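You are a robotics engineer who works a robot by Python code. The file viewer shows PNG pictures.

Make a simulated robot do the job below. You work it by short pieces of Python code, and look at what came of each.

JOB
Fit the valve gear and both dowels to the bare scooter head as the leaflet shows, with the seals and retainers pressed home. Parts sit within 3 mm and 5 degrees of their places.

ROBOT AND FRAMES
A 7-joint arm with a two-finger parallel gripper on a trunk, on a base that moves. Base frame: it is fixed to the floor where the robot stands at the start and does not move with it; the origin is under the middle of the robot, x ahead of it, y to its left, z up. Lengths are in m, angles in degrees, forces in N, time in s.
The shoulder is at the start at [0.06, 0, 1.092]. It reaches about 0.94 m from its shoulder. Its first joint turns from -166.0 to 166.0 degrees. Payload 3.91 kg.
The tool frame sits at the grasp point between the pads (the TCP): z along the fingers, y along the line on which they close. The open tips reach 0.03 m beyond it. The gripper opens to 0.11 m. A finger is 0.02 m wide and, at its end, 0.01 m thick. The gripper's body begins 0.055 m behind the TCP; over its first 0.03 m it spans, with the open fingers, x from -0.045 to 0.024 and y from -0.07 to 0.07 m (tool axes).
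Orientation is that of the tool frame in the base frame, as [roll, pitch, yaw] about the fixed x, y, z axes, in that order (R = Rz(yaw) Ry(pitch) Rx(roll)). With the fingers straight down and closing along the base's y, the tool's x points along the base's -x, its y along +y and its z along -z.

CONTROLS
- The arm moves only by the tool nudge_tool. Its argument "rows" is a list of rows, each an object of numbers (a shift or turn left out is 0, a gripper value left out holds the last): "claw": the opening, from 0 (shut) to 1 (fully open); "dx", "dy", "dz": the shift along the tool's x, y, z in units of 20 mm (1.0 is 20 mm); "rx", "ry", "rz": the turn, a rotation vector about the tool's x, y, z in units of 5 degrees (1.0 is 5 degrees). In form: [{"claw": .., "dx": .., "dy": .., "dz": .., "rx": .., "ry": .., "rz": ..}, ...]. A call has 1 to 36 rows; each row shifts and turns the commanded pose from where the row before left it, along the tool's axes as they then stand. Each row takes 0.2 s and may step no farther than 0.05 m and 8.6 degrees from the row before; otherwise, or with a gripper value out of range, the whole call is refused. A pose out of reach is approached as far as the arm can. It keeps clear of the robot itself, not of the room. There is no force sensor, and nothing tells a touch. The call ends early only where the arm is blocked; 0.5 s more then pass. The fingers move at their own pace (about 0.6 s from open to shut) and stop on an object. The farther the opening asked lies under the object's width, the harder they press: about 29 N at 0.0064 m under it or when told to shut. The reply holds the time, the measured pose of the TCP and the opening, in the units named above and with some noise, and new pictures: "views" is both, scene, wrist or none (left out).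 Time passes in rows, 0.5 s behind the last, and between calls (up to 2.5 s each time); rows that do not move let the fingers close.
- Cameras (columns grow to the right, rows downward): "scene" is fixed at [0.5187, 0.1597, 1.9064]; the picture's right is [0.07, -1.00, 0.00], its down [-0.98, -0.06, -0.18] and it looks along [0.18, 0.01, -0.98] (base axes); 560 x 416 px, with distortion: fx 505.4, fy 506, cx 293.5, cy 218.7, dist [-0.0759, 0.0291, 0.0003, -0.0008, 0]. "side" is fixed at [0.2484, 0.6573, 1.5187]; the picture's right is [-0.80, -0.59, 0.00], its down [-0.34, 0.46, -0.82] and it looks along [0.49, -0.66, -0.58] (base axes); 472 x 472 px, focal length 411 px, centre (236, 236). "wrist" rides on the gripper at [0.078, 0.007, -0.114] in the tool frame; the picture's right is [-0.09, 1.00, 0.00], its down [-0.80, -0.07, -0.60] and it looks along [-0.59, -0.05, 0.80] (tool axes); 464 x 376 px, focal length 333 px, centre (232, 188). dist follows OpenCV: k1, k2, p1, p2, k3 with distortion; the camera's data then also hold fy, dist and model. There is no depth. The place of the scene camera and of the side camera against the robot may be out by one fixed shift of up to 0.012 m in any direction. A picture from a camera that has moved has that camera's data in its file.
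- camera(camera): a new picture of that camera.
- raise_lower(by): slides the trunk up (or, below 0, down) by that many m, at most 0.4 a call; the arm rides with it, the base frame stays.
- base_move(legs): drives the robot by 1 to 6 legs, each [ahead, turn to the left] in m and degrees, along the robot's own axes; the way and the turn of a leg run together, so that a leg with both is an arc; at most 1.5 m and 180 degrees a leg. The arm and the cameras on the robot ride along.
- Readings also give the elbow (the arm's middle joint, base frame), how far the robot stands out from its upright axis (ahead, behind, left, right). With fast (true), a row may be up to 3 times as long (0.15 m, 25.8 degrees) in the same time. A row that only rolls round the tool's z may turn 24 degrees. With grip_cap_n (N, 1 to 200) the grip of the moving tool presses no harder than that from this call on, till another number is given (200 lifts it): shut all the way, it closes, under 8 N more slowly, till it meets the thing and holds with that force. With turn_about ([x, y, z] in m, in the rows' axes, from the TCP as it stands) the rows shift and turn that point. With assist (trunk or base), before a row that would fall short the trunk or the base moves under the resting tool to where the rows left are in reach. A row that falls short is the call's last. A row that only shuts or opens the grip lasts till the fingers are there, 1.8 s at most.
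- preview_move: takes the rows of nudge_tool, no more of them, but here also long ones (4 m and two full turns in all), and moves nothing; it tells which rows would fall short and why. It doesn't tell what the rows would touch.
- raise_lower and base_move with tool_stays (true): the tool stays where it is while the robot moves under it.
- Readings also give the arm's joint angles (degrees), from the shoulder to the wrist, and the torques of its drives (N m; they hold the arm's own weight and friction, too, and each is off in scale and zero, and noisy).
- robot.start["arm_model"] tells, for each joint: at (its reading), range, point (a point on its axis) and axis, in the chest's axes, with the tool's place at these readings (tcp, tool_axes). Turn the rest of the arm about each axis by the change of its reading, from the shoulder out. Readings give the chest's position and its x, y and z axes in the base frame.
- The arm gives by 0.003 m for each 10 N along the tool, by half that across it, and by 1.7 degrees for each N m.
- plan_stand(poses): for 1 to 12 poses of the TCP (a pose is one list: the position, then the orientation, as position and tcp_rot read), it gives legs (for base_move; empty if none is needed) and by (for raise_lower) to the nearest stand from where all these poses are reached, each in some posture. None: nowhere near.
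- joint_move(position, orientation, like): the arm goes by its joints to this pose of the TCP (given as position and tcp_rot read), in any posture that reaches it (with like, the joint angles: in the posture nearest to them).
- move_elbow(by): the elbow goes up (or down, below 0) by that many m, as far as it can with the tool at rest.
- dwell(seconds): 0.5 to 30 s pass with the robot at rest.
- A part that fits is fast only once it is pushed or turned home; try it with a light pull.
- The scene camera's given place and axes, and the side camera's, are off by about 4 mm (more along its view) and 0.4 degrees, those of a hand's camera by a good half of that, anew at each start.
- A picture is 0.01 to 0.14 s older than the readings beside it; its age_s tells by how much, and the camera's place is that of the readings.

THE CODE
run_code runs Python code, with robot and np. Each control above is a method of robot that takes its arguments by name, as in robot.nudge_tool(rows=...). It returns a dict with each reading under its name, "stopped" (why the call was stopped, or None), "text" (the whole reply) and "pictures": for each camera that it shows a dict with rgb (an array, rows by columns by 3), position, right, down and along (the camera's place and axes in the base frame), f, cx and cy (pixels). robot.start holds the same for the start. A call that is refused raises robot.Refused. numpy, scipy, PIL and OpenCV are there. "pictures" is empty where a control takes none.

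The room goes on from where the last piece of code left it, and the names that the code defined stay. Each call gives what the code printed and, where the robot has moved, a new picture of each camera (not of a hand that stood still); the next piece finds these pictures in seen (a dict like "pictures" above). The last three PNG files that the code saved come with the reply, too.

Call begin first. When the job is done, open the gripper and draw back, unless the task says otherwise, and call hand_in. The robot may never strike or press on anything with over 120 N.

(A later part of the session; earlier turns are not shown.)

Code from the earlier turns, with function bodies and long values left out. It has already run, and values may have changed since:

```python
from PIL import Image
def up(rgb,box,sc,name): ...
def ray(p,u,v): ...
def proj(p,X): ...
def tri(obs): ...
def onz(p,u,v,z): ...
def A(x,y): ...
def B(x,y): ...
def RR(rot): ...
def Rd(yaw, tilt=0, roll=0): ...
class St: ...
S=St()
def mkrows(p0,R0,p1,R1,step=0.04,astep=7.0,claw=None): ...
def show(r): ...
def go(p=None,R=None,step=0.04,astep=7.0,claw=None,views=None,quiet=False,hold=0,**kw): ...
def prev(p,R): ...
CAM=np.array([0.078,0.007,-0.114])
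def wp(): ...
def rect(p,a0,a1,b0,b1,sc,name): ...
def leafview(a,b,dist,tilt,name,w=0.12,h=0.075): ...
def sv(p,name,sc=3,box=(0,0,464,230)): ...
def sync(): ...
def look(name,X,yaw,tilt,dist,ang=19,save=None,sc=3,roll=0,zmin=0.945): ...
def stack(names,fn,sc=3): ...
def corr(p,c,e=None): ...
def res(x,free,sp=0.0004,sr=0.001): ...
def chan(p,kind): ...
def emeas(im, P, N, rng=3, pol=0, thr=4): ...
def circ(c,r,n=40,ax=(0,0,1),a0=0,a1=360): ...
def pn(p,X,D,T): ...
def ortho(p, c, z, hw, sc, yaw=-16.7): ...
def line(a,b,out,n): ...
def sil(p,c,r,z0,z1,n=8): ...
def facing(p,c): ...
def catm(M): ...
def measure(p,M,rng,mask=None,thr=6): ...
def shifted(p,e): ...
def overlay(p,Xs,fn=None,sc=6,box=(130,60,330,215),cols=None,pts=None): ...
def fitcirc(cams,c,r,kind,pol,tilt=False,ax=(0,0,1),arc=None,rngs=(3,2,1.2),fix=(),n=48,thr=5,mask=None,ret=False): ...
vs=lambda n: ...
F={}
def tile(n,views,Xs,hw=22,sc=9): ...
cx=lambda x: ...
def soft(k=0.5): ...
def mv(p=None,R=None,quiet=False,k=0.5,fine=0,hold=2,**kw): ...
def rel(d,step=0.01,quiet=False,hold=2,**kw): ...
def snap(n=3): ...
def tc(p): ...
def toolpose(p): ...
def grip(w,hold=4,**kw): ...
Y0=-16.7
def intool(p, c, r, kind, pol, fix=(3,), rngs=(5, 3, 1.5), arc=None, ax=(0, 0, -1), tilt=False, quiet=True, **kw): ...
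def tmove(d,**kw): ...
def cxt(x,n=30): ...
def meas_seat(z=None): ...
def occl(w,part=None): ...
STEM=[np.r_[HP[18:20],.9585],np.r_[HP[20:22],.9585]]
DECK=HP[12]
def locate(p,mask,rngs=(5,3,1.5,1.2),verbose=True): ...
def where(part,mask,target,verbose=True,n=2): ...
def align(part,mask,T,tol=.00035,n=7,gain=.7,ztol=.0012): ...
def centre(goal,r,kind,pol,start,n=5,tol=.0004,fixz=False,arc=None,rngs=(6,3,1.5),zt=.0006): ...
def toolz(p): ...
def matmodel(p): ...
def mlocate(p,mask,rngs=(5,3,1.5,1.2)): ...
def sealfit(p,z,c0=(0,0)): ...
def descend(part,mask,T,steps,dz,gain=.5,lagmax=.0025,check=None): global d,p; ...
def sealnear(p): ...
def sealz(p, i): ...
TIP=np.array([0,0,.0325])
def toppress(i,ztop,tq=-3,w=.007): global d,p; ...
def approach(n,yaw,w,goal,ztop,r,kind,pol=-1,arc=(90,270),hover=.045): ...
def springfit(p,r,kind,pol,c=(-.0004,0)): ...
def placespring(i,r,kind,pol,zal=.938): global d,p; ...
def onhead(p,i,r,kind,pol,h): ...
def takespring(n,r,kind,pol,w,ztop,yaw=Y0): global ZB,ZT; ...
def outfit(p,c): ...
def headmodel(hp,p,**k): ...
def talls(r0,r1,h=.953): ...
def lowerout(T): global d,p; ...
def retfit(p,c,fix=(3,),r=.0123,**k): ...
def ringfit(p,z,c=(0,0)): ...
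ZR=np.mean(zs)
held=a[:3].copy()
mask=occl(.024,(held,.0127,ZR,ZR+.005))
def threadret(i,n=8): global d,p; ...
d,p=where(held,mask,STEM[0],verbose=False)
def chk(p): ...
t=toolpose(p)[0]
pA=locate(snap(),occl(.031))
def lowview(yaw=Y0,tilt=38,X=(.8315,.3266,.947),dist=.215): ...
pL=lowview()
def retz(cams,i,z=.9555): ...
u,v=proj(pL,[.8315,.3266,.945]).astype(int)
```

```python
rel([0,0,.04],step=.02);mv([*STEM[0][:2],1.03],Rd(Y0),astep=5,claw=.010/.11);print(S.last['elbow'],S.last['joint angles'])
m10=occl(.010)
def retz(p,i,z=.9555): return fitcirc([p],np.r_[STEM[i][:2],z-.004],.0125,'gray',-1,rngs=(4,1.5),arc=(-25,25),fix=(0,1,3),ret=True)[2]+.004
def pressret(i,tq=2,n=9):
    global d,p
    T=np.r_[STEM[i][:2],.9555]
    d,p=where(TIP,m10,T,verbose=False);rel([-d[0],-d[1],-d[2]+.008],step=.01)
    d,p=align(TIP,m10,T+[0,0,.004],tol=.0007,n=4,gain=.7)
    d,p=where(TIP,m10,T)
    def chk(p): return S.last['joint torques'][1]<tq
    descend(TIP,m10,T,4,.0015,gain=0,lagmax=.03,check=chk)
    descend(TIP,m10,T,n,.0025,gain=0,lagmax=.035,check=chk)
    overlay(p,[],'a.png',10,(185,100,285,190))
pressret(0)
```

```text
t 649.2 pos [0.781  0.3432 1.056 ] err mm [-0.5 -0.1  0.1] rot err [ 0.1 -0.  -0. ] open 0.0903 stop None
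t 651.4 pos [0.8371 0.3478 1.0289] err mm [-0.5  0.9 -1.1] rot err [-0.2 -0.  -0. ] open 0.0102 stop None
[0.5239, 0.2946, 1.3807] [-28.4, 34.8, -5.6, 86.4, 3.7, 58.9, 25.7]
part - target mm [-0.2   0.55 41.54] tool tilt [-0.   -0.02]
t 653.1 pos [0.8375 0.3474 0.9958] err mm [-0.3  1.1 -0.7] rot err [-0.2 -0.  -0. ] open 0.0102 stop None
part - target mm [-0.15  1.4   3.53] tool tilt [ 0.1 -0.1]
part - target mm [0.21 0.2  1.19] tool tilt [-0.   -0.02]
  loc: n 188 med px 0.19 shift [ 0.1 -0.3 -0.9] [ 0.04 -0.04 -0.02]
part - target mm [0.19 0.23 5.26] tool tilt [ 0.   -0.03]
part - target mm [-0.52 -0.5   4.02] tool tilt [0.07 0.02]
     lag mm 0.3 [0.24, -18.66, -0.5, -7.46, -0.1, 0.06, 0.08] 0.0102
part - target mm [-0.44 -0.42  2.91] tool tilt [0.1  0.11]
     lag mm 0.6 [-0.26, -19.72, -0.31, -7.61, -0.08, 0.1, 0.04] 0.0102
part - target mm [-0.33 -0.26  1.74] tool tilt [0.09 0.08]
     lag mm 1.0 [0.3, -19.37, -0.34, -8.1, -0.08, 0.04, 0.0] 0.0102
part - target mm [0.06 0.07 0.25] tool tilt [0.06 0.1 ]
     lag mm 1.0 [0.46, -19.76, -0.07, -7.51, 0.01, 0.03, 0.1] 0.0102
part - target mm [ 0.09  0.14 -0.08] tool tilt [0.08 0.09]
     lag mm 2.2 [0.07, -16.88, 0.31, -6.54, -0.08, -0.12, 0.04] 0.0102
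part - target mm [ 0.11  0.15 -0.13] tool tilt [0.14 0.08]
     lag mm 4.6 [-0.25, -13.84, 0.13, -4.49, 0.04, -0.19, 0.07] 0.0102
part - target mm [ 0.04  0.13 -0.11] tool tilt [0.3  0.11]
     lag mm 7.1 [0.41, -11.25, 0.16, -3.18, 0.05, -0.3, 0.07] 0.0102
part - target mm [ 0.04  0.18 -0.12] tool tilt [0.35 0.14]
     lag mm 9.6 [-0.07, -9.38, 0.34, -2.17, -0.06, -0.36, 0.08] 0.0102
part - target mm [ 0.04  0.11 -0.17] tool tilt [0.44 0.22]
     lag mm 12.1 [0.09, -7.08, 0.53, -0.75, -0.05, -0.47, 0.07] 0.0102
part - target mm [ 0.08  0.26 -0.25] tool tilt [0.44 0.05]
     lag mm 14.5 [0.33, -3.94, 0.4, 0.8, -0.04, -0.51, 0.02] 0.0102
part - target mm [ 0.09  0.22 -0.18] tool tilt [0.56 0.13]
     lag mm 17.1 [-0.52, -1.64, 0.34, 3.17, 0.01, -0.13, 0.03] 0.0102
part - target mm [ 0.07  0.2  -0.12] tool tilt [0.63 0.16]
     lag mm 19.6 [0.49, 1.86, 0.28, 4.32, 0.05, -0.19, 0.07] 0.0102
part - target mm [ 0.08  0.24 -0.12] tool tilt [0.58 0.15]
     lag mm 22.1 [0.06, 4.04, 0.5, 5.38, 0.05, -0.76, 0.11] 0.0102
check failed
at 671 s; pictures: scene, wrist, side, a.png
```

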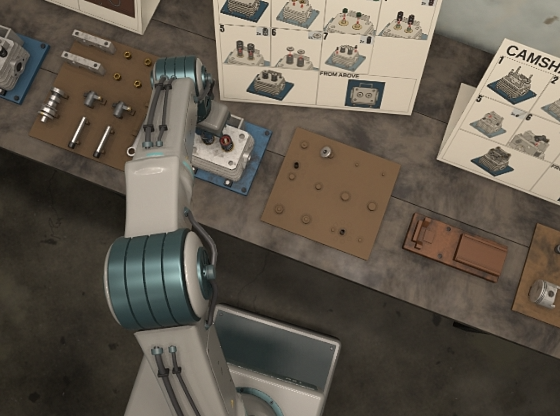

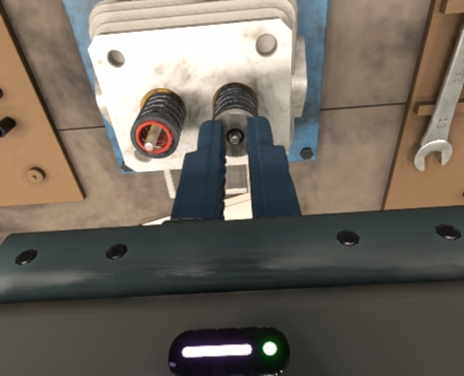

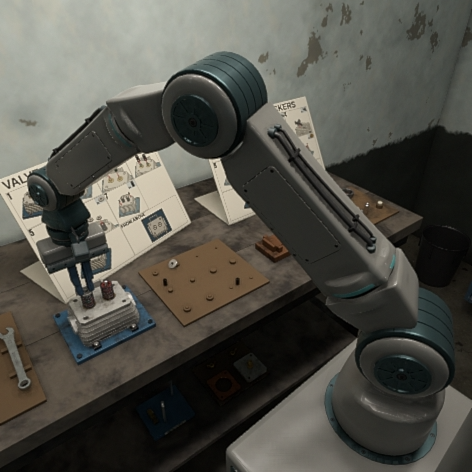

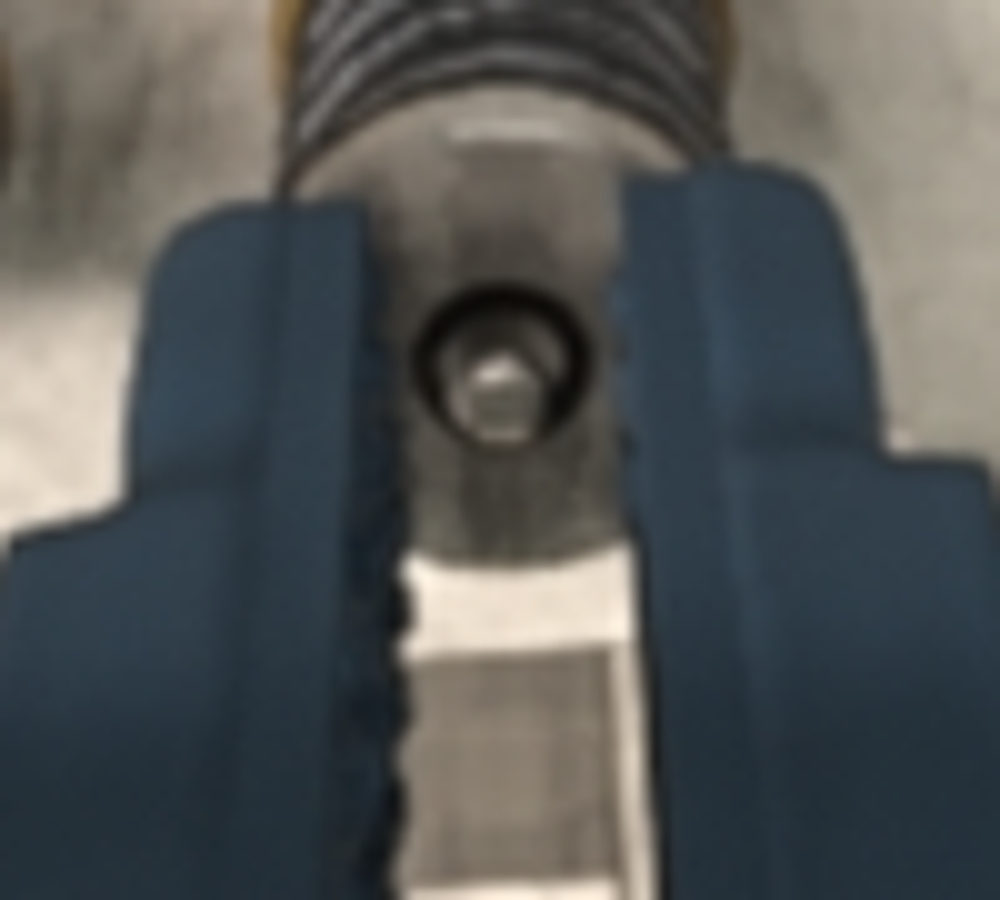

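```python
def ringz(p,i,z=.9553): return fitcirc([p],np.r_[STEM[i][:2],z],.0043,'gray',1,rngs=(4,1.5),arc=(-100,100),fix=(0,1,3),ret=True)[2]
def pullret(i):
    global d,p
    T=np.r_[STEM[i][:2],.9553];m=occl(.024,((0,0),.0127,.026,.034))
    t=toolpose(p)[0];rel([0,0,t[2]-S.p[2]+.003],step=.004)
    grip(.032)
    d,p=where(TIP,m,T,verbose=False);rel([-d[0],-d[1],-d[2]-.0032],step=.004)
    d,p=align(TIP,m,T+[0,0,-.0032],tol=.0005,n=5,gain=.6,ztol=.0006)
    print('ring',ringz(p,i))
    grip(.028,hold=2);grip(0.0,grip_cap_n=3,hold=6)
    ims=[]
    for k in range(4):
        d,p=where(TIP,m,T,verbose=False);print('   ring z',round(ringz(p,i),5),S.last['joint torques'],S.last['opening'])
        ims.append(overlay(p,[circ(T,.0043,24)[0]],None,5,(200,100,270,190)))
        if k<3:rel([0,0,.001],quiet=True)
    Image.fromarray(np.hstack(ims)).save('a.png')
    grip(.032,grip_cap_n=200)
pullret(0)
```

```text
t 673.5 pos [0.8381 0.3474 0.9903] err mm [ 0.2  2.1 -0.6] rot err [-0.  -0.1  0. ] open 0.0102 stop None
t 674.9 pos [0.8383 0.3476 0.9903] err mm [ 0.4  2.3 -0.6] rot err [-0.  -0.1  0. ] open 0.0319 stop None
part - target mm [0.56 0.8  2.01] tool tilt [0.08 0.02]
t 676.3 pos [0.8398 0.348  0.9845] err mm [ 2.4  3.5 -1.2] rot err [-0.  -0.1  0. ] open 0.0319 stop None
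part - target mm [ 0.88 -0.05  0.32] tool tilt [0.06 0.21]
part - target mm [ 0.09 -0.83 -0.96] tool tilt [ 0.1  -0.05]
part - target mm [ 0.15  0.31 -0.04] tool tilt [0.07 0.01]
ring 0.9554219959065237
t 680.2 pos [0.837  0.3472 0.9853] err mm [ 0.2  2.1 -0.9] rot err [-0.  -0.1  0. ] open 0.028 stop None
t 682.2 pos [0.8364 0.3471 0.9839] err mm [-0.4  2.  -2.3] rot err [-0.1  0.  -0.1] open 0.0241 stop None
part - target mm [-0.49  0.24 -3.69] tool tilt [0.07 0.15]
   ring z 0.9554 [0.1, -19.74, -0.08, -8.0, 0.06, -0.03, 0.03] 0.0241
part - target mm [-0.44  0.13 -2.54] tool tilt [0.06 0.3 ]
   ring z 0.95541 [1.18, -20.79, -0.98, -8.53, -0.25, -0.02, 0.09] 0.0242
part - target mm [-0.28  0.12  0.08] tool tilt [0.02 0.15]
   ring z 0.95561 [0.64, -17.64, -0.15, -6.58, -0.12, 0.14, 0.09] 0.0049
part - target mm [-0.29 -0.04  0.25] tool tilt [0.11 0.37]
   ring z 0.95578 [0.37, -18.61, 0.41, -6.65, -0.03, 0.69, 0.07] 0.0049
t 688.7 pos [0.8369 0.347  0.9874] err mm [ 0.1  1.9 -1.8] rot err [-0.1  0.2 -0.1] open 0.0321 stop None
at 689 s; pictures: scene, wrist, side, a.png
```

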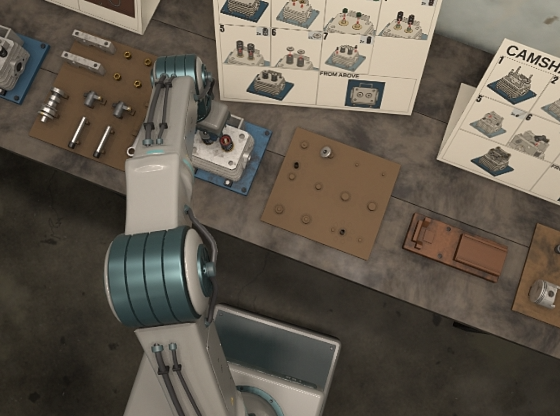

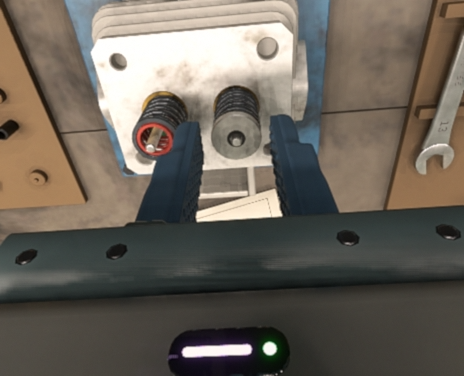

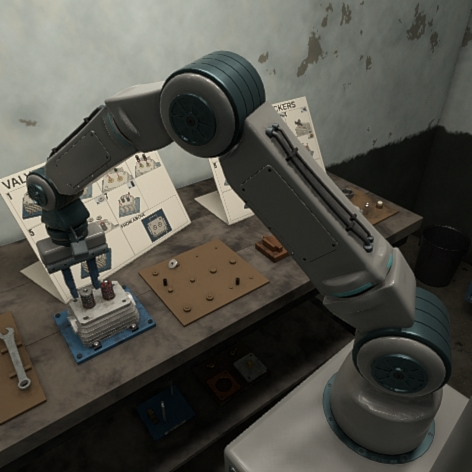

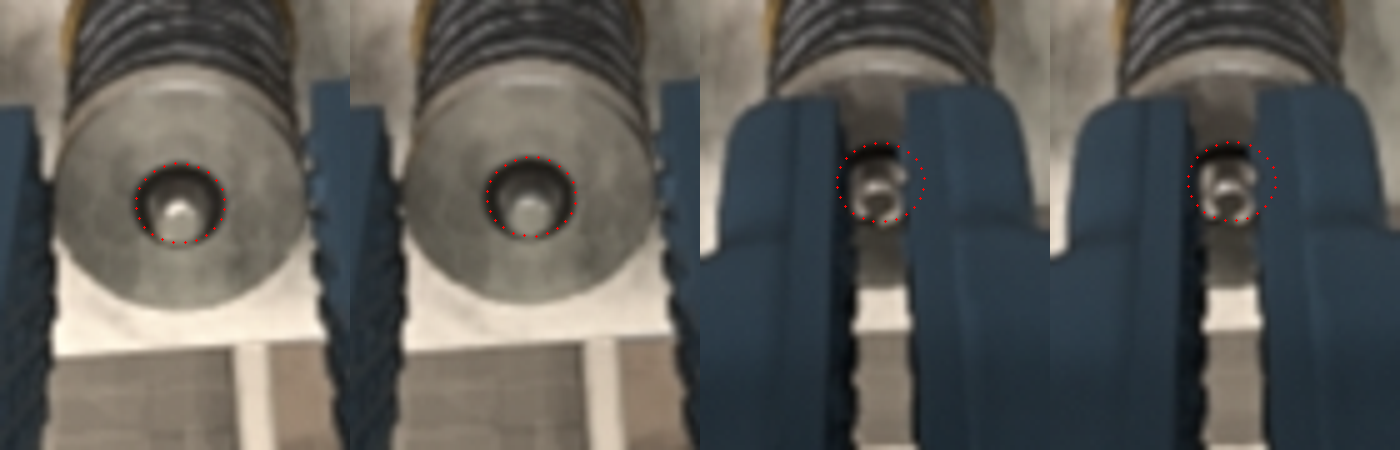

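```python
rel([0,0,.02],step=.005);rel([0,0,.03],step=.015)
x=F['ret1'];n1=np.array([x[4],x[5],1]);n1/=np.linalg.norm(n1)
az=np.degrees(np.arctan2(n1[1],n1[0]));tl=np.degrees(np.arccos(n1[2]));R1=Rd(az,-tl);print(az,tl,R1[:,2],n1)
mv([.83,.13,1.03],Rd(az),claw=.040/.11)
tg=x[:3]-R1@np.array([-.002,0,.0285])
print(prev(tg+n1*.05+[0,0,.07],R1))
mv(tg+n1*.05+[0,0,.07],R1,astep=4);print(S.last['elbow'],S.last['joint angles'])
print(prev(tg,R1))
```

```text
t 690.0 pos [0.8359 0.3459 1.0078] err mm [-0.9  0.8 -1.4] rot err [-0.2  0.3 -0.1] open 0.0321 stop None
t 690.9 pos [0.8372 0.3474 1.0369] err mm [ 0.4  2.3 -2.3] rot err [-0.1  0.2 -0.1] open 0.0321 stop None
74.75423204487561 36.024231442946196 [-0.1547 -0.5674 -0.8088] [0.1547 0.5674 0.8088]
t 694.4 pos [0.8299 0.1303 1.03  ] err mm [-0.1  0.3  0. ] rot err [ 0.2  0.  -0.1] open 0.04 stop None
every row is in reach
t 697.3 pos [0.8545 0.148  1.0018] err mm [-0.  -1.2 -0.6] rot err [ 0.2  0.  -0.1] open 0.04 stop None
[0.5762, 0.2562, 1.3349] [-17.4, 45.0, -2.6, 79.4, -34.0, 71.6, -56.4]
every row is in reach
at 697 s; pictures: scene, wrist, side
```

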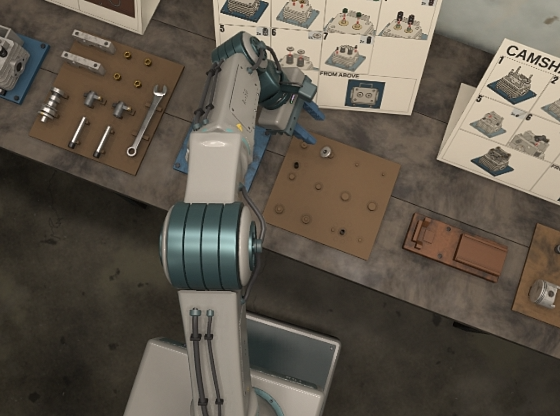

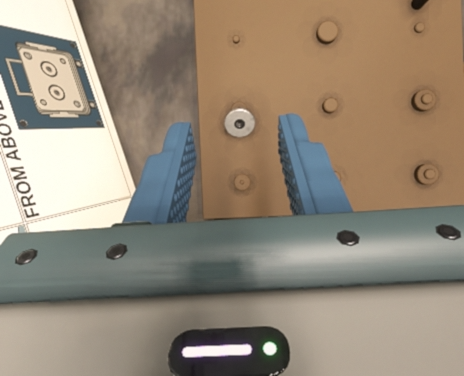

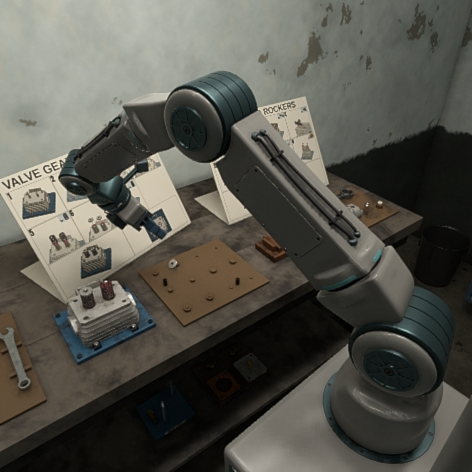

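```python
mv(tg+n1*.03+[0,0,.03],step=.015);mv(tg+n1*.018,step=.01)
p=snap();t,R=toolpose(p);c0=R.T@(x[:3]-t);print('expected',c0*1000, R.T@n1)
a=retfit(p,c0,fix=(2,),tilt=True);b=retfit(p,c0);g=ringfit(p,c0[2],a);print(a*1000,b*1000,g*1000)
overlay(tc(p),[cxt(a),cxt(g)],'a.png');
```

```text
t 698.5 pos [0.8518 0.1367 0.9456] err mm [ 0.4 -1.1 -0.6] rot err [-0.4  0.   0.2] open 0.04 stop None
t 699.8 pos [0.8509 0.1318 0.907 ] err mm [1.3 0.8 0.5] rot err [0.1 0.  0.2] open 0.04 stop None
expected [-1.5643  0.5104 45.6583] [-0.0007  0.0003 -1.    ]
[ 0.1822  1.2851 45.6583 12.1114  6.4909 12.1743] [-1.1713  1.2294 48.4835 12.3     0.     -0.    ] [-0.4032  1.2941 45.6583  4.3014  0.     -0.    ]
at 700 s; pictures: scene, wrist, side, a.png
```

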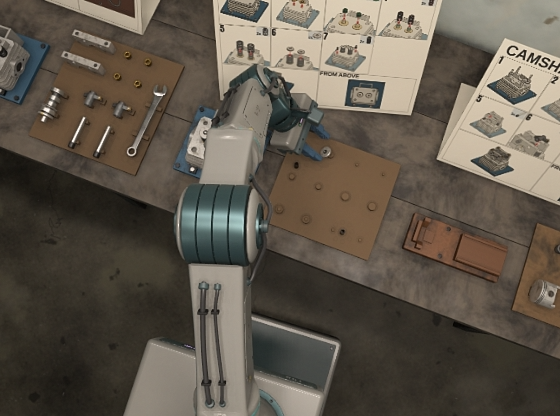

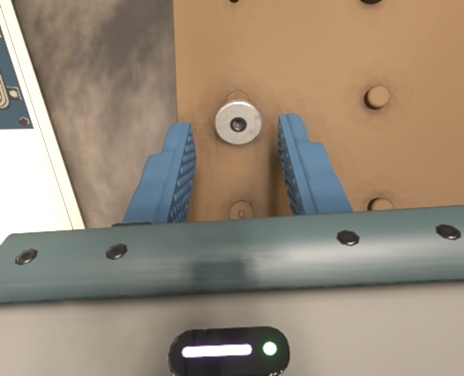

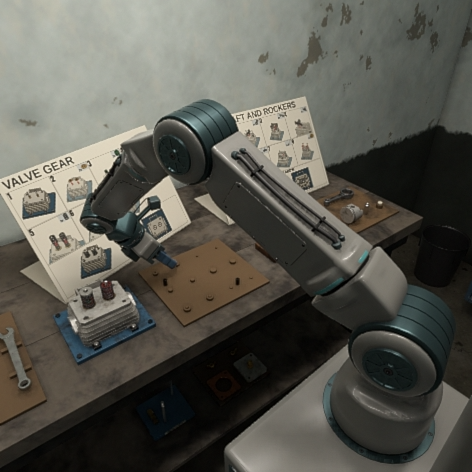

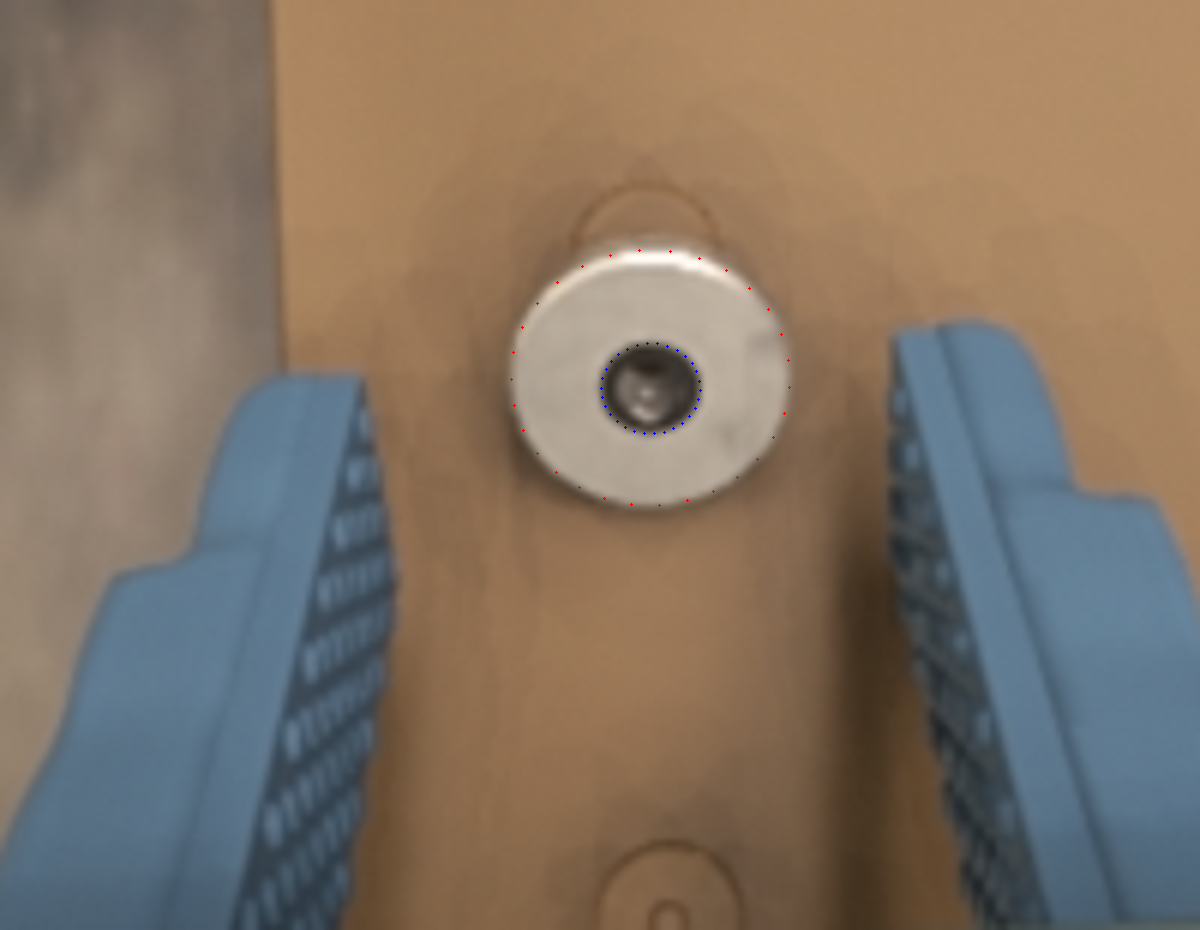

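```python
tmove([0.0003,.0012,.010],step=.004)
p=snap();t,R=toolpose(p);c0=R.T@(x[:3]-t);b=retfit(p,[-.001,0,.037]);g=ringfit(p,.037,b);print(c0*1000,b*1000,g*1000)
tmove([g[0]+.0015,g[1]*.7,.0085],step=.003)
p=snap();t,R=toolpose(p);c0=R.T@(x[:3]-t);b=retfit(p,[-.001,0,.0285]);g=ringfit(p,.0285,b);print(c0*1000,b*1000,g*1000,S.last['joint torques'])
overlay(tc(p),[cxt(b),cxt(g)],'a.png');
```

```text
t 702.1 pos [0.8472 0.126  0.8992] err mm [0.4 0.6 0.6] rot err [0.1 0.  0.2] open 0.04 stop None
[-2.8032  0.5434 37.4217] [-1.3838  0.0322 40.2142 12.3     0.     -0.    ] [-0.3442  0.0603 37.      4.2932  0.     -0.    ]
t 703.7 pos [0.8447 0.1216 0.8935] err mm [-0.5  1.9  1.1] rot err [0.2 0.1 0.2] open 0.04 stop None
[-1.9537 -0.3442 29.6687] [-2.2478 -1.1507 32.4197 12.3     0.     -0.    ] [-0.7405 -1.0512 28.5     4.2826  0.     -0.    ] [0.16, -21.68, -1.03, -6.5, -0.45, 0.49, 0.0]
at 704 s; pictures: scene, wrist, side, a.png
```

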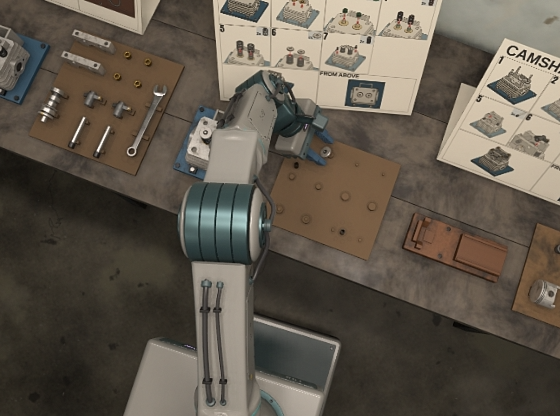

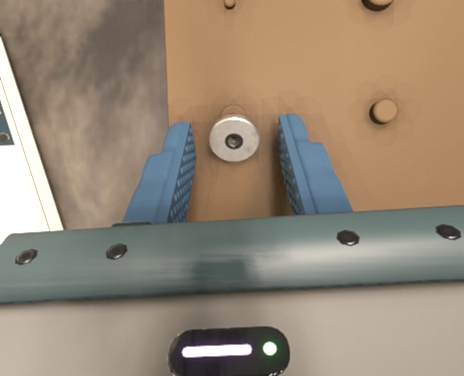

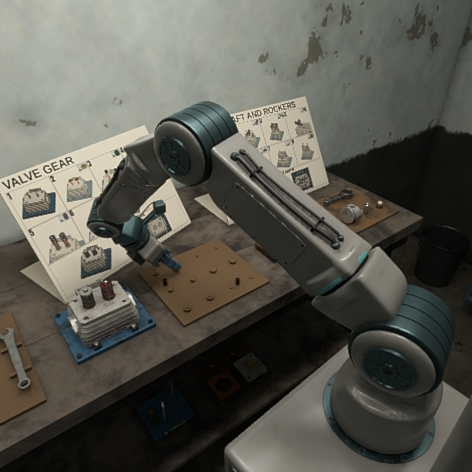

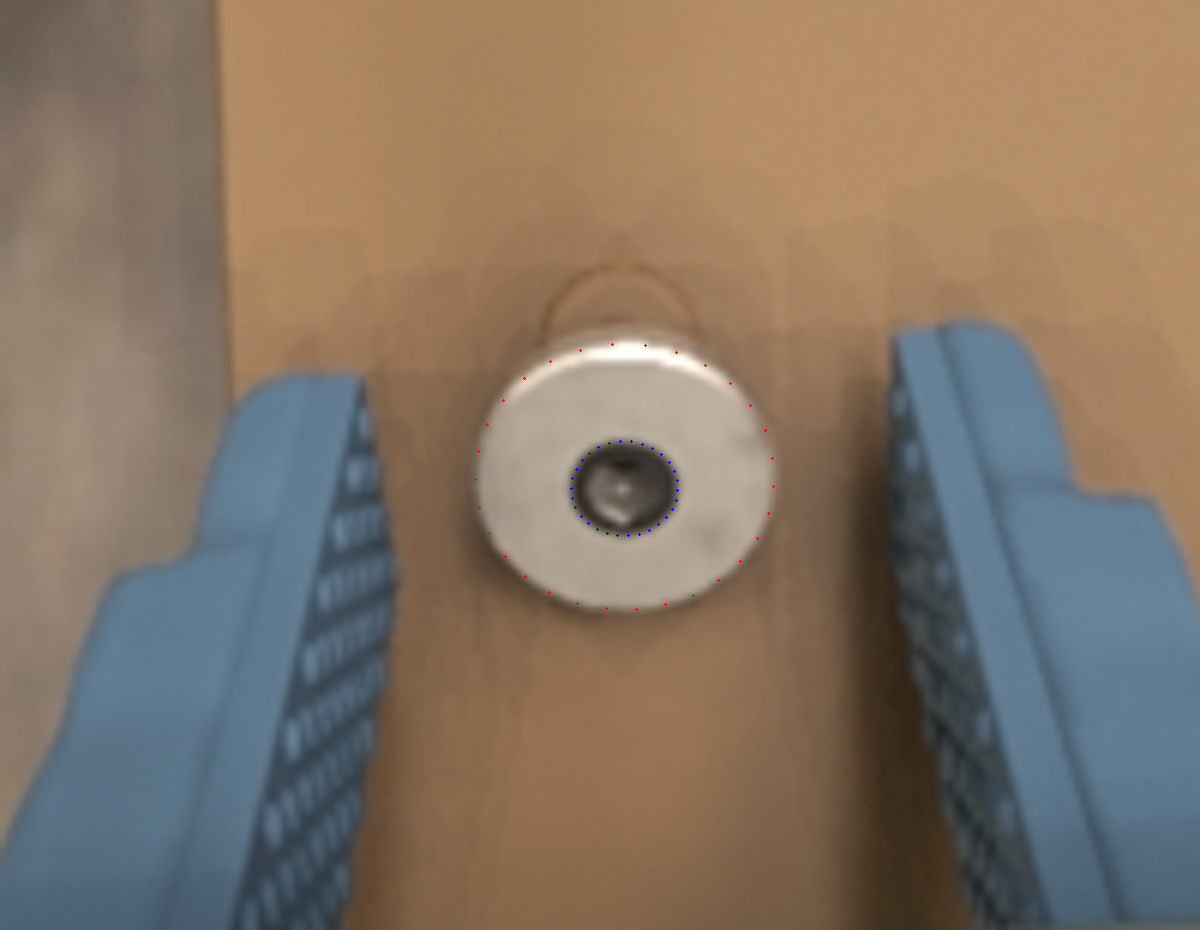

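```python
tmove([0.0,-.0008,.0028],step=.002)
p=snap();t,R=toolpose(p);c0=R.T@(x[:3]-t);b=retfit(p,[-.001,0,.028]);g=ringfit(p,.028,b);print(c0*1000,b*1000,g*1000,S.last['joint torques'])
if abs(g[1])>.0006:
    tmove([0,g[1]*.7,0]);p=snap();g=ringfit(p,.028,b);print(g*1000)
overlay(tc(p),[cxt(b),cxt(g)],'b.png')
grip(.029,hold=2);grip(0.0,grip_cap_n=20,hold=5)
tmove([0,0,-.012],step=.003);rel([0,0,.04],step=.01)
p=snap();b=retfit(p,[-.001,0,.028]);g=ringfit(p,.028,b);print(b*1000,g*1000)
overlay(tc(p),[cxt(b),cxt(g)],'a.png');
```

```text
t 705.1 pos [0.8459 0.1199 0.8913] err mm [0.3 2.  1.2] rot err [0.1 0.  0.2] open 0.04 stop None
[-1.4579 -0.2786 26.6994] [-2.1757 -0.3281 29.4933 12.3     0.     -0.    ] [-1.9495 -0.3847 28.      4.3626  0.     -0.    ] [0.21, -22.11, -0.95, -6.4, -0.57, 0.47, 0.12]
t 706.6 pos [0.846  0.1201 0.8912] err mm [0.4 2.2 1.1] rot err [0.1 0.  0.3] open 0.0289 stop None
t 708.4 pos [0.8459 0.1199 0.8912] err mm [0.3 2.  1.1] rot err [0.1 0.  0.3] open 0.0239 stop None
t 709.7 pos [0.8466 0.1251 0.9004] err mm [-0.8  0.4  0.6] rot err [0.1 0.  0.3] open 0.0239 stop None
t 711.0 pos [0.8474 0.1256 0.9404] err mm [-0.   0.9  0.6] rot err [0.1 0.  0.2] open 0.0239 stop None
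[-2.3674 -0.1249 30.2906 12.3     0.     -0.    ] [-1.7655 -0.185  28.      4.3643  0.     -0.    ]
at 712 s; pictures: scene, wrist, side, b.png, a.png
```

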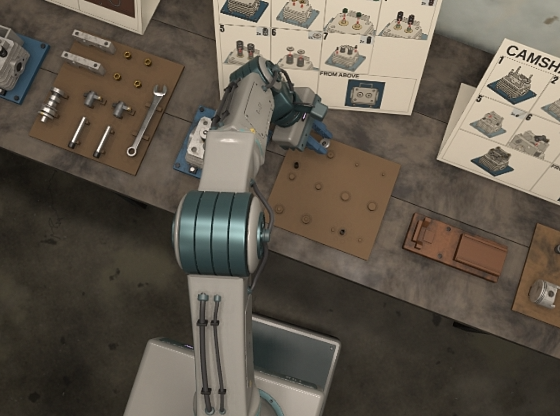

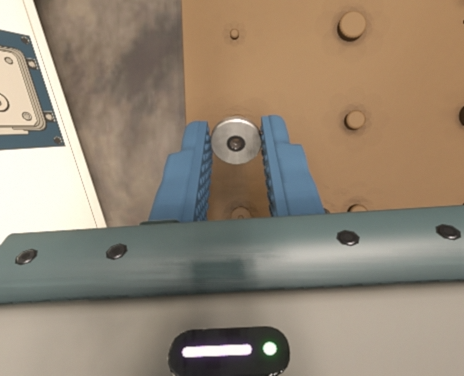

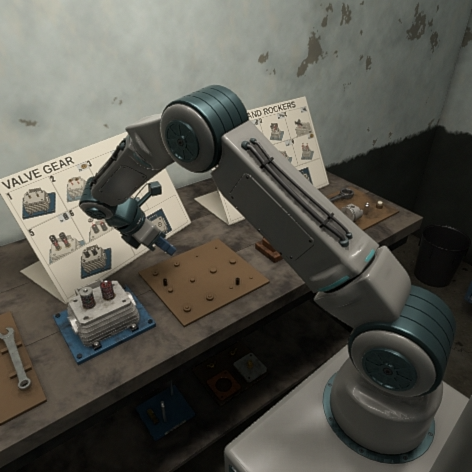

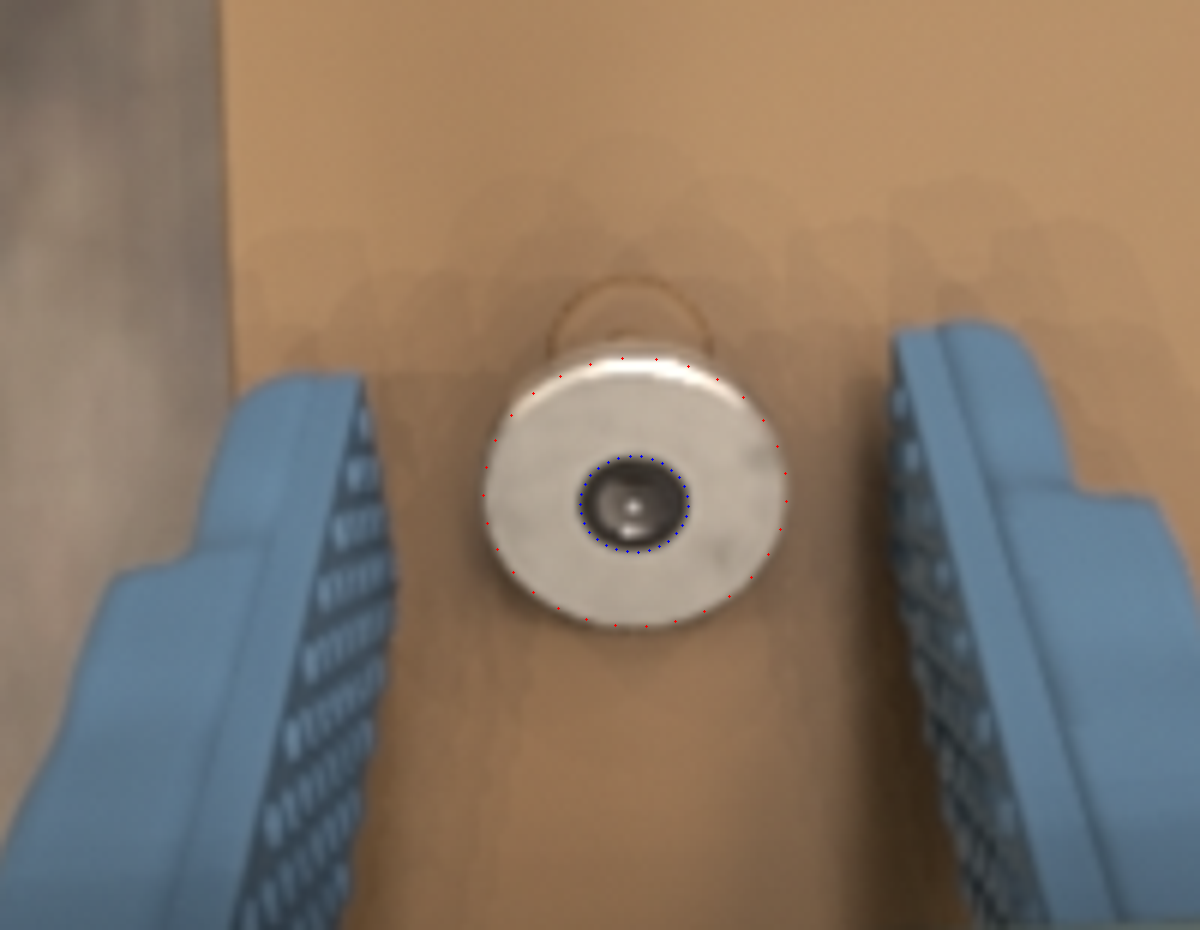

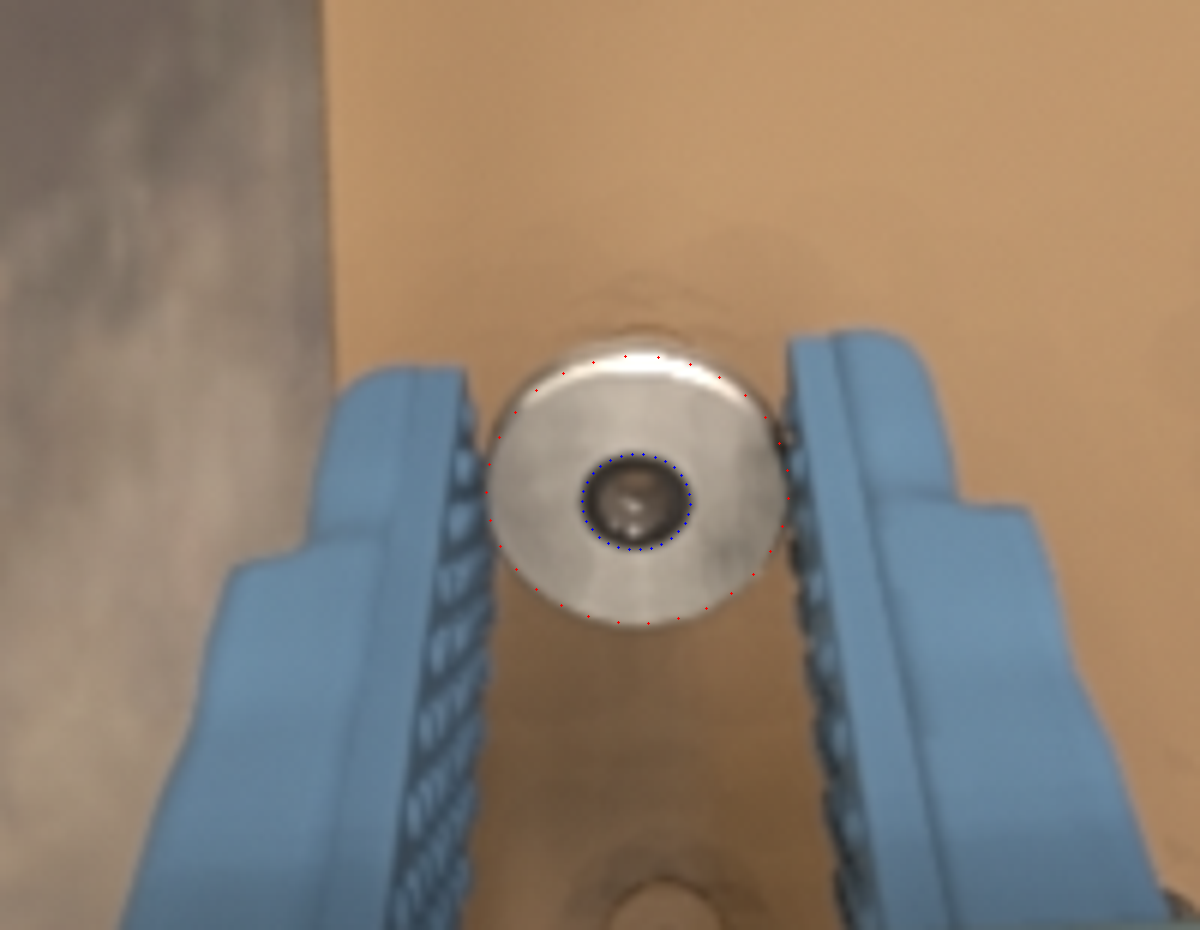

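```python
rel([0,0,.07],step=.02);mv([.82,.17,1.03],Rd(az),astep=4);mv([*STEM[1][:2],1.025],Rd(Y0))
p=snap(5);g=ringfit(p,.0279,(-.0017,0));print(g*1000)
e=intool(p,[g[0],g[1],.0279],.0043,'gray',1,fix=(2,),rngs=(2,1.5),tilt=True);print(e*1000)
print(S.last['elbow'],S.last['joint angles'])
overlay(tc(p),[cxt(g),circ(g[:3],.0123,30)[0]],'a.png');
```

```text
t 712.8 pos [0.8475 0.1264 1.0103] err mm [0.1 1.7 0.5] rot err [0.2 0.1 0.2] open 0.0239 stop None
t 715.2 pos [0.8205 0.1702 1.0308] err mm [0.5 0.2 0.8] rot err [ 0.2  0.1 -0.1] open 0.0239 stop None
t 718.7 pos [0.8257 0.3056 1.0263] err mm [ 0.2 -0.7  1.3] rot err [-0.2 -0.1  0.1] open 0.0239 stop None
[-1.7041 -0.1845 27.9     4.3705  0.     -0.    ]
[-1.7007 -0.1795 27.9     4.4074 28.0451 28.7412]
[0.5139, 0.2767, 1.393] [-25.1, 32.6, -6.3, 91.2, 3.7, 56.4, 21.5]
at 719 s; pictures: scene, wrist, side, a.png
```

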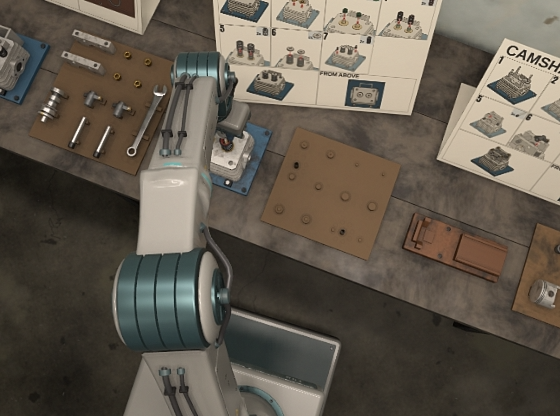

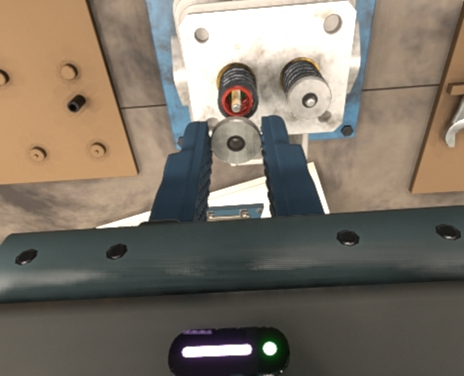

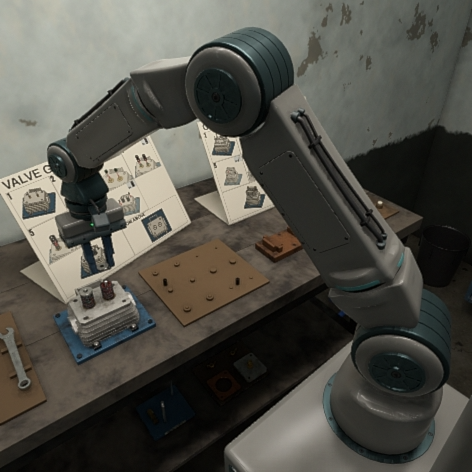

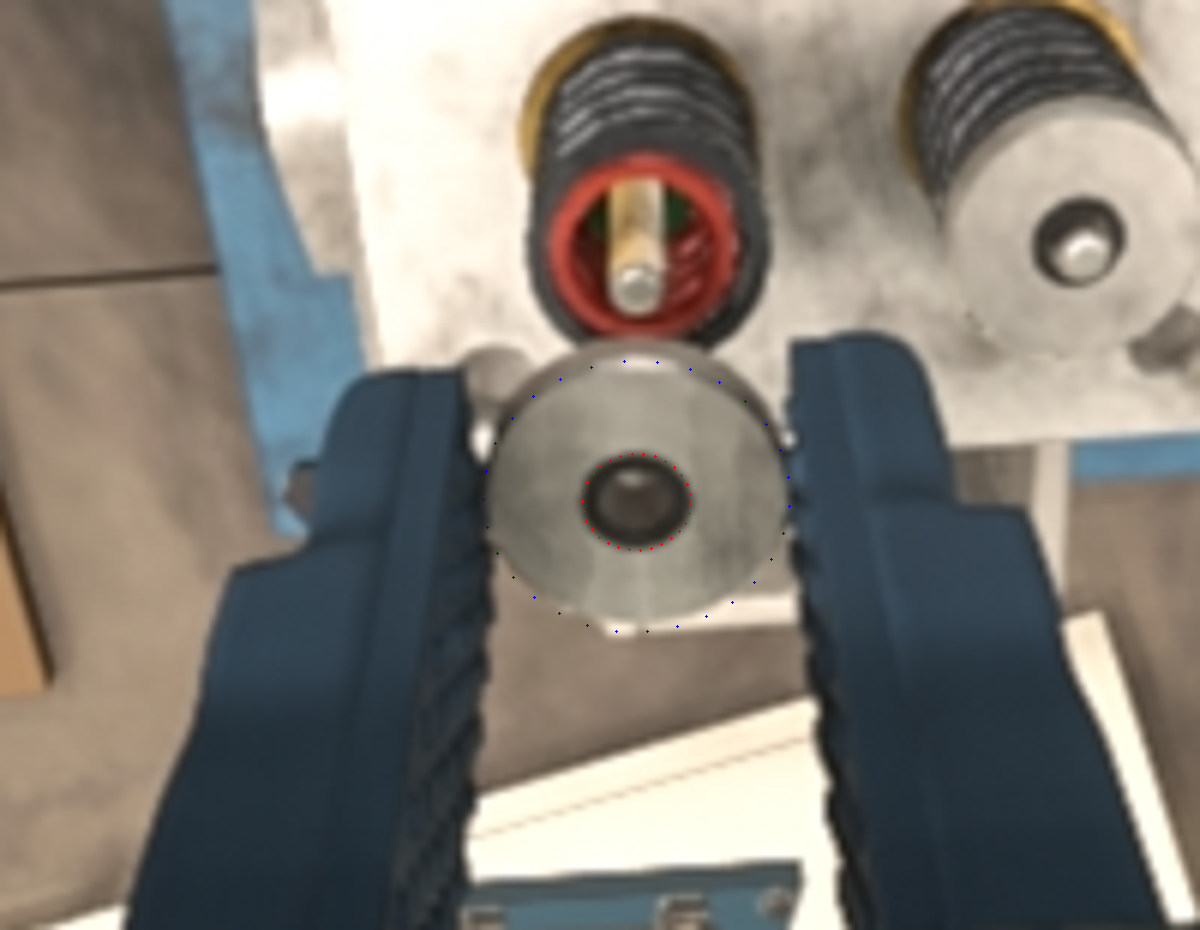

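```python
ZR=.0287;g=ringfit(p,ZR,(-.002,0));held=g[:3].copy();print(held);mask=occl(.024,(held,.0127,ZR,ZR+.005))
TALL=[(STEM[0],.0115,DECK+.012,.956),(STEM[1],.0115,DECK+.012,.953)]
i=1
d,p=where(held,mask,STEM[i],verbose=False)
rel([-d[0],-d[1],-d[2]+.018],step=.008)
d,p=where(held,mask,STEM[i],verbose=False);rel([-d[0]*.7,-d[1]*.7,-d[2]+.0108],step=.004)
d,p=align(held,mask,STEM[i]+[0,0,.0105],tol=.0004,n=6,gain=.55)
d,p=where(held,mask,STEM[i],verbose=False)
def chk(p):
    a=ringfit(p,ZR,held);print('     in hand',np.round((a[:2]-held[:2])*1000,2));return np.linalg.norm(a[:2]-held[:2])<.0007
ok=descend(held,mask,STEM[i],3,.0012,gain=.5,lagmax=.0022,check=chk)
if ok: ok=descend(held,mask,STEM[i],4,.0012,gain=0,lagmax=.0022,check=chk)
overlay(p,[circ(STEM[1],.0025,16)[0]],'a.png',10,(185,100,285,190));
```

```text
[-0.0021 -0.0002  0.0287]
part - target mm [ 2.08 -1.08 38.15] tool tilt [-0.02 -0.18]
t 720.8 pos [0.8236 0.3076 1.0066] err mm [0.2 0.2 1.8] rot err [-0.2 -0.1  0.3] open 0.0239 stop None
part - target mm [ 0.18  0.46 18.29] tool tilt [-0.01 -0.23]
t 722.2 pos [0.8233 0.3059 0.9987] err mm [ 0.  -1.2  1.3] rot err [-0.2 -0.1  0.3] open 0.0239 stop None
part - target mm [ 0.44 -0.56  0.51] tool tilt [ 0.1  -0.26]
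part - target mm [-0.52 -0.6   0.33] tool tilt [ 0.12 -0.17]
part - target mm [-0.41  0.54  0.13] tool tilt [ 0.01 -0.16]
part - target mm [ 0.26  0.32 -0.12] tool tilt [-0.01 -0.13]
part - target mm [ 0.18  0.35 -0.02] tool tilt [-0.   -0.16]
part - target mm [ 0.19  0.35 10.45] tool tilt [-0.   -0.15]
part - target mm [1.41 0.53 9.23] tool tilt [-0.08 -0.16]
     lag mm -0.0 [-0.18, -18.11, -0.39, -7.42, 0.01, 0.1, 0.12] 0.0239
     in hand [0.02 0.01]
part - target mm [-0.55 -0.43  8.27] tool tilt [ 0.01 -0.24]
     lag mm 0.2 [0.21, -18.85, -0.57, -7.32, -0.03, 0.09, 0.13] 0.0239
     in hand [0.   0.01]
part - target mm [-0.09 -0.51  7.04] tool tilt [ 0.13 -0.04]
     lag mm 0.2 [-0.35, -17.96, 0.21, -6.92, 0.02, 0.33, 0.01] 0.0239
     in hand [0.01 0.01]
part - target mm [ 0.2  -0.33  5.92] tool tilt [ 0.03 -0.14]
     lag mm 0.1 [0.0, -18.61, -0.12, -7.22, -0.02, 0.27, 0.07] 0.0239
     in hand [0.01 0.  ]
part - target mm [ 0.05 -0.37  4.88] tool tilt [ 0.18 -0.19]
     lag mm 0.2 [-0.32, -18.23, -0.15, -6.18, 0.03, 0.65, 0.13] 0.0239
     in hand [0.   0.01]
part - target mm [ 0.08 -0.28  3.82] tool tilt [ 0.29 -0.26]
     lag mm 0.4 [-0.4, -17.47, -0.06, -6.14, 0.11, 0.69, 0.05] 0.0239
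     in hand [0.01 0.01]
part - target mm [ 0.09 -0.36  2.98] tool tilt [ 0.22 -0.17]
     lag mm 0.7 [-0.36, -17.88, -0.25, -5.91, 0.11, 0.78, 0.09] 0.0239
     in hand [0.01 0.02]
at 737 s; pictures: scene, wrist, side, a.png
```

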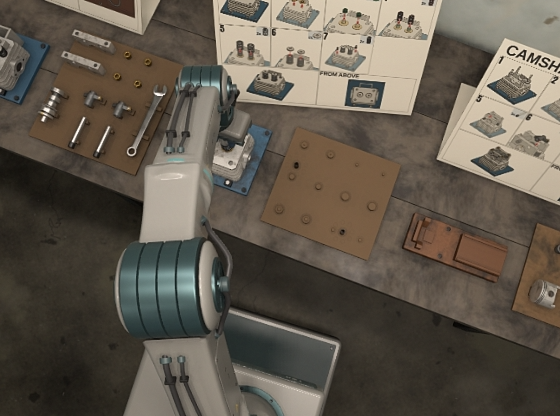

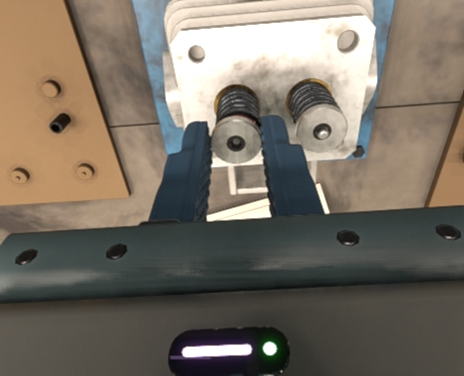

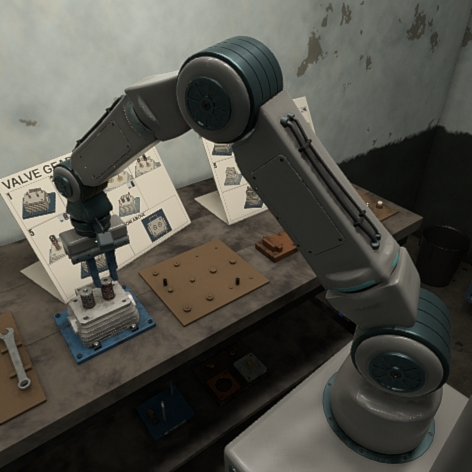

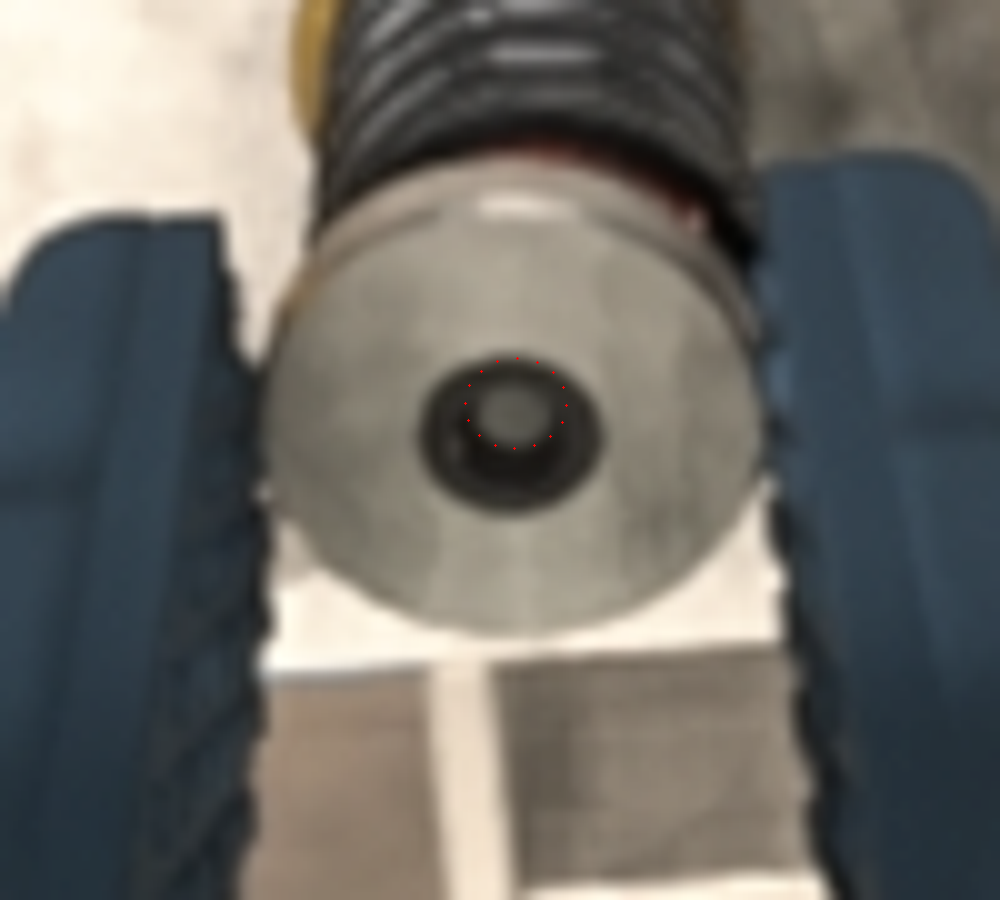

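```python
rel([.0008,0,0],quiet=True)
d,p=where(held,mask,STEM[1],verbose=False)
descend(held,mask,STEM[1],9,.0012,gain=0,lagmax=.0035,check=chk)
overlay(p,[circ(STEM[1],.0025,16)[0]],'a.png',10,(185,100,285,190));
```

```text
part - target mm [ 0.26 -0.3   2.77] tool tilt [-0.   -0.15]
part - target mm [ 0.37 -0.41  1.2 ] tool tilt [ 0.01 -0.21]
     lag mm -0.4 [0.19, -18.51, -0.15, -7.28, -0.05, 0.05, 0.02] 0.0239
     in hand [0. 0.]
part - target mm [ 0.46 -0.26  0.09] tool tilt [ 0.06 -0.28]
     lag mm -0.3 [0.17, -18.72, -0.4, -6.95, -0.09, 0.06, 0.07] 0.0239
     in hand [-0.    0.01]
part - target mm [ 0.36 -0.55 -0.98] tool tilt [ 0.01 -0.09]
     lag mm -0.1 [0.88, -18.92, -0.87, -7.12, -0.4, -0.05, 0.08] 0.0239
     in hand [0.02 0.02]
part - target mm [ 0.39 -0.48 -2.41] tool tilt [-0.03 -0.14]
     lag mm -0.4 [0.14, -18.46, -0.64, -7.91, -0.11, 0.01, 0.08] 0.0239
     in hand [-0.02  0.01]
part - target mm [ 0.39 -0.23 -3.62] tool tilt [ 0.01 -0.23]
     lag mm -0.4 [1.29, -18.35, -1.41, -6.75, -0.44, -0.09, 0.02] 0.0239
     in hand [-0.04  0.08]
part - target mm [ 0.35 -0.24 -3.58] tool tilt [ 0.13 -0.14]
     lag mm 0.9 [1.65, -16.2, -1.26, -6.38, -0.35, -0.08, -0.01] 0.0239
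     in hand [-0.07  0.09]
part - target mm [ 0.32 -0.23 -3.55] tool tilt [ 0.16 -0.2 ]
     lag mm 2.1 [0.57, -15.53, -0.8, -5.77, -0.19, -0.1, 0.06] 0.0239
     in hand [-0.08  0.07]
part - target mm [ 0.34 -0.22 -3.57] tool tilt [ 0.2 -0.2]
     lag mm 3.3 [0.65, -13.99, -0.4, -5.63, -0.12, -0.06, 0.09] 0.0239
     in hand [-0.06  0.08]
part - target mm [ 0.44 -0.22 -3.82] tool tilt [ 0.48 -0.14]
     lag mm 4.2 [1.11, -13.45, -0.06, -5.14, -0.16, -0.2, 0.08] 0.0239
     in hand [-0.12  0.07]
at 749 s; pictures: scene, wrist, side, a.png
```

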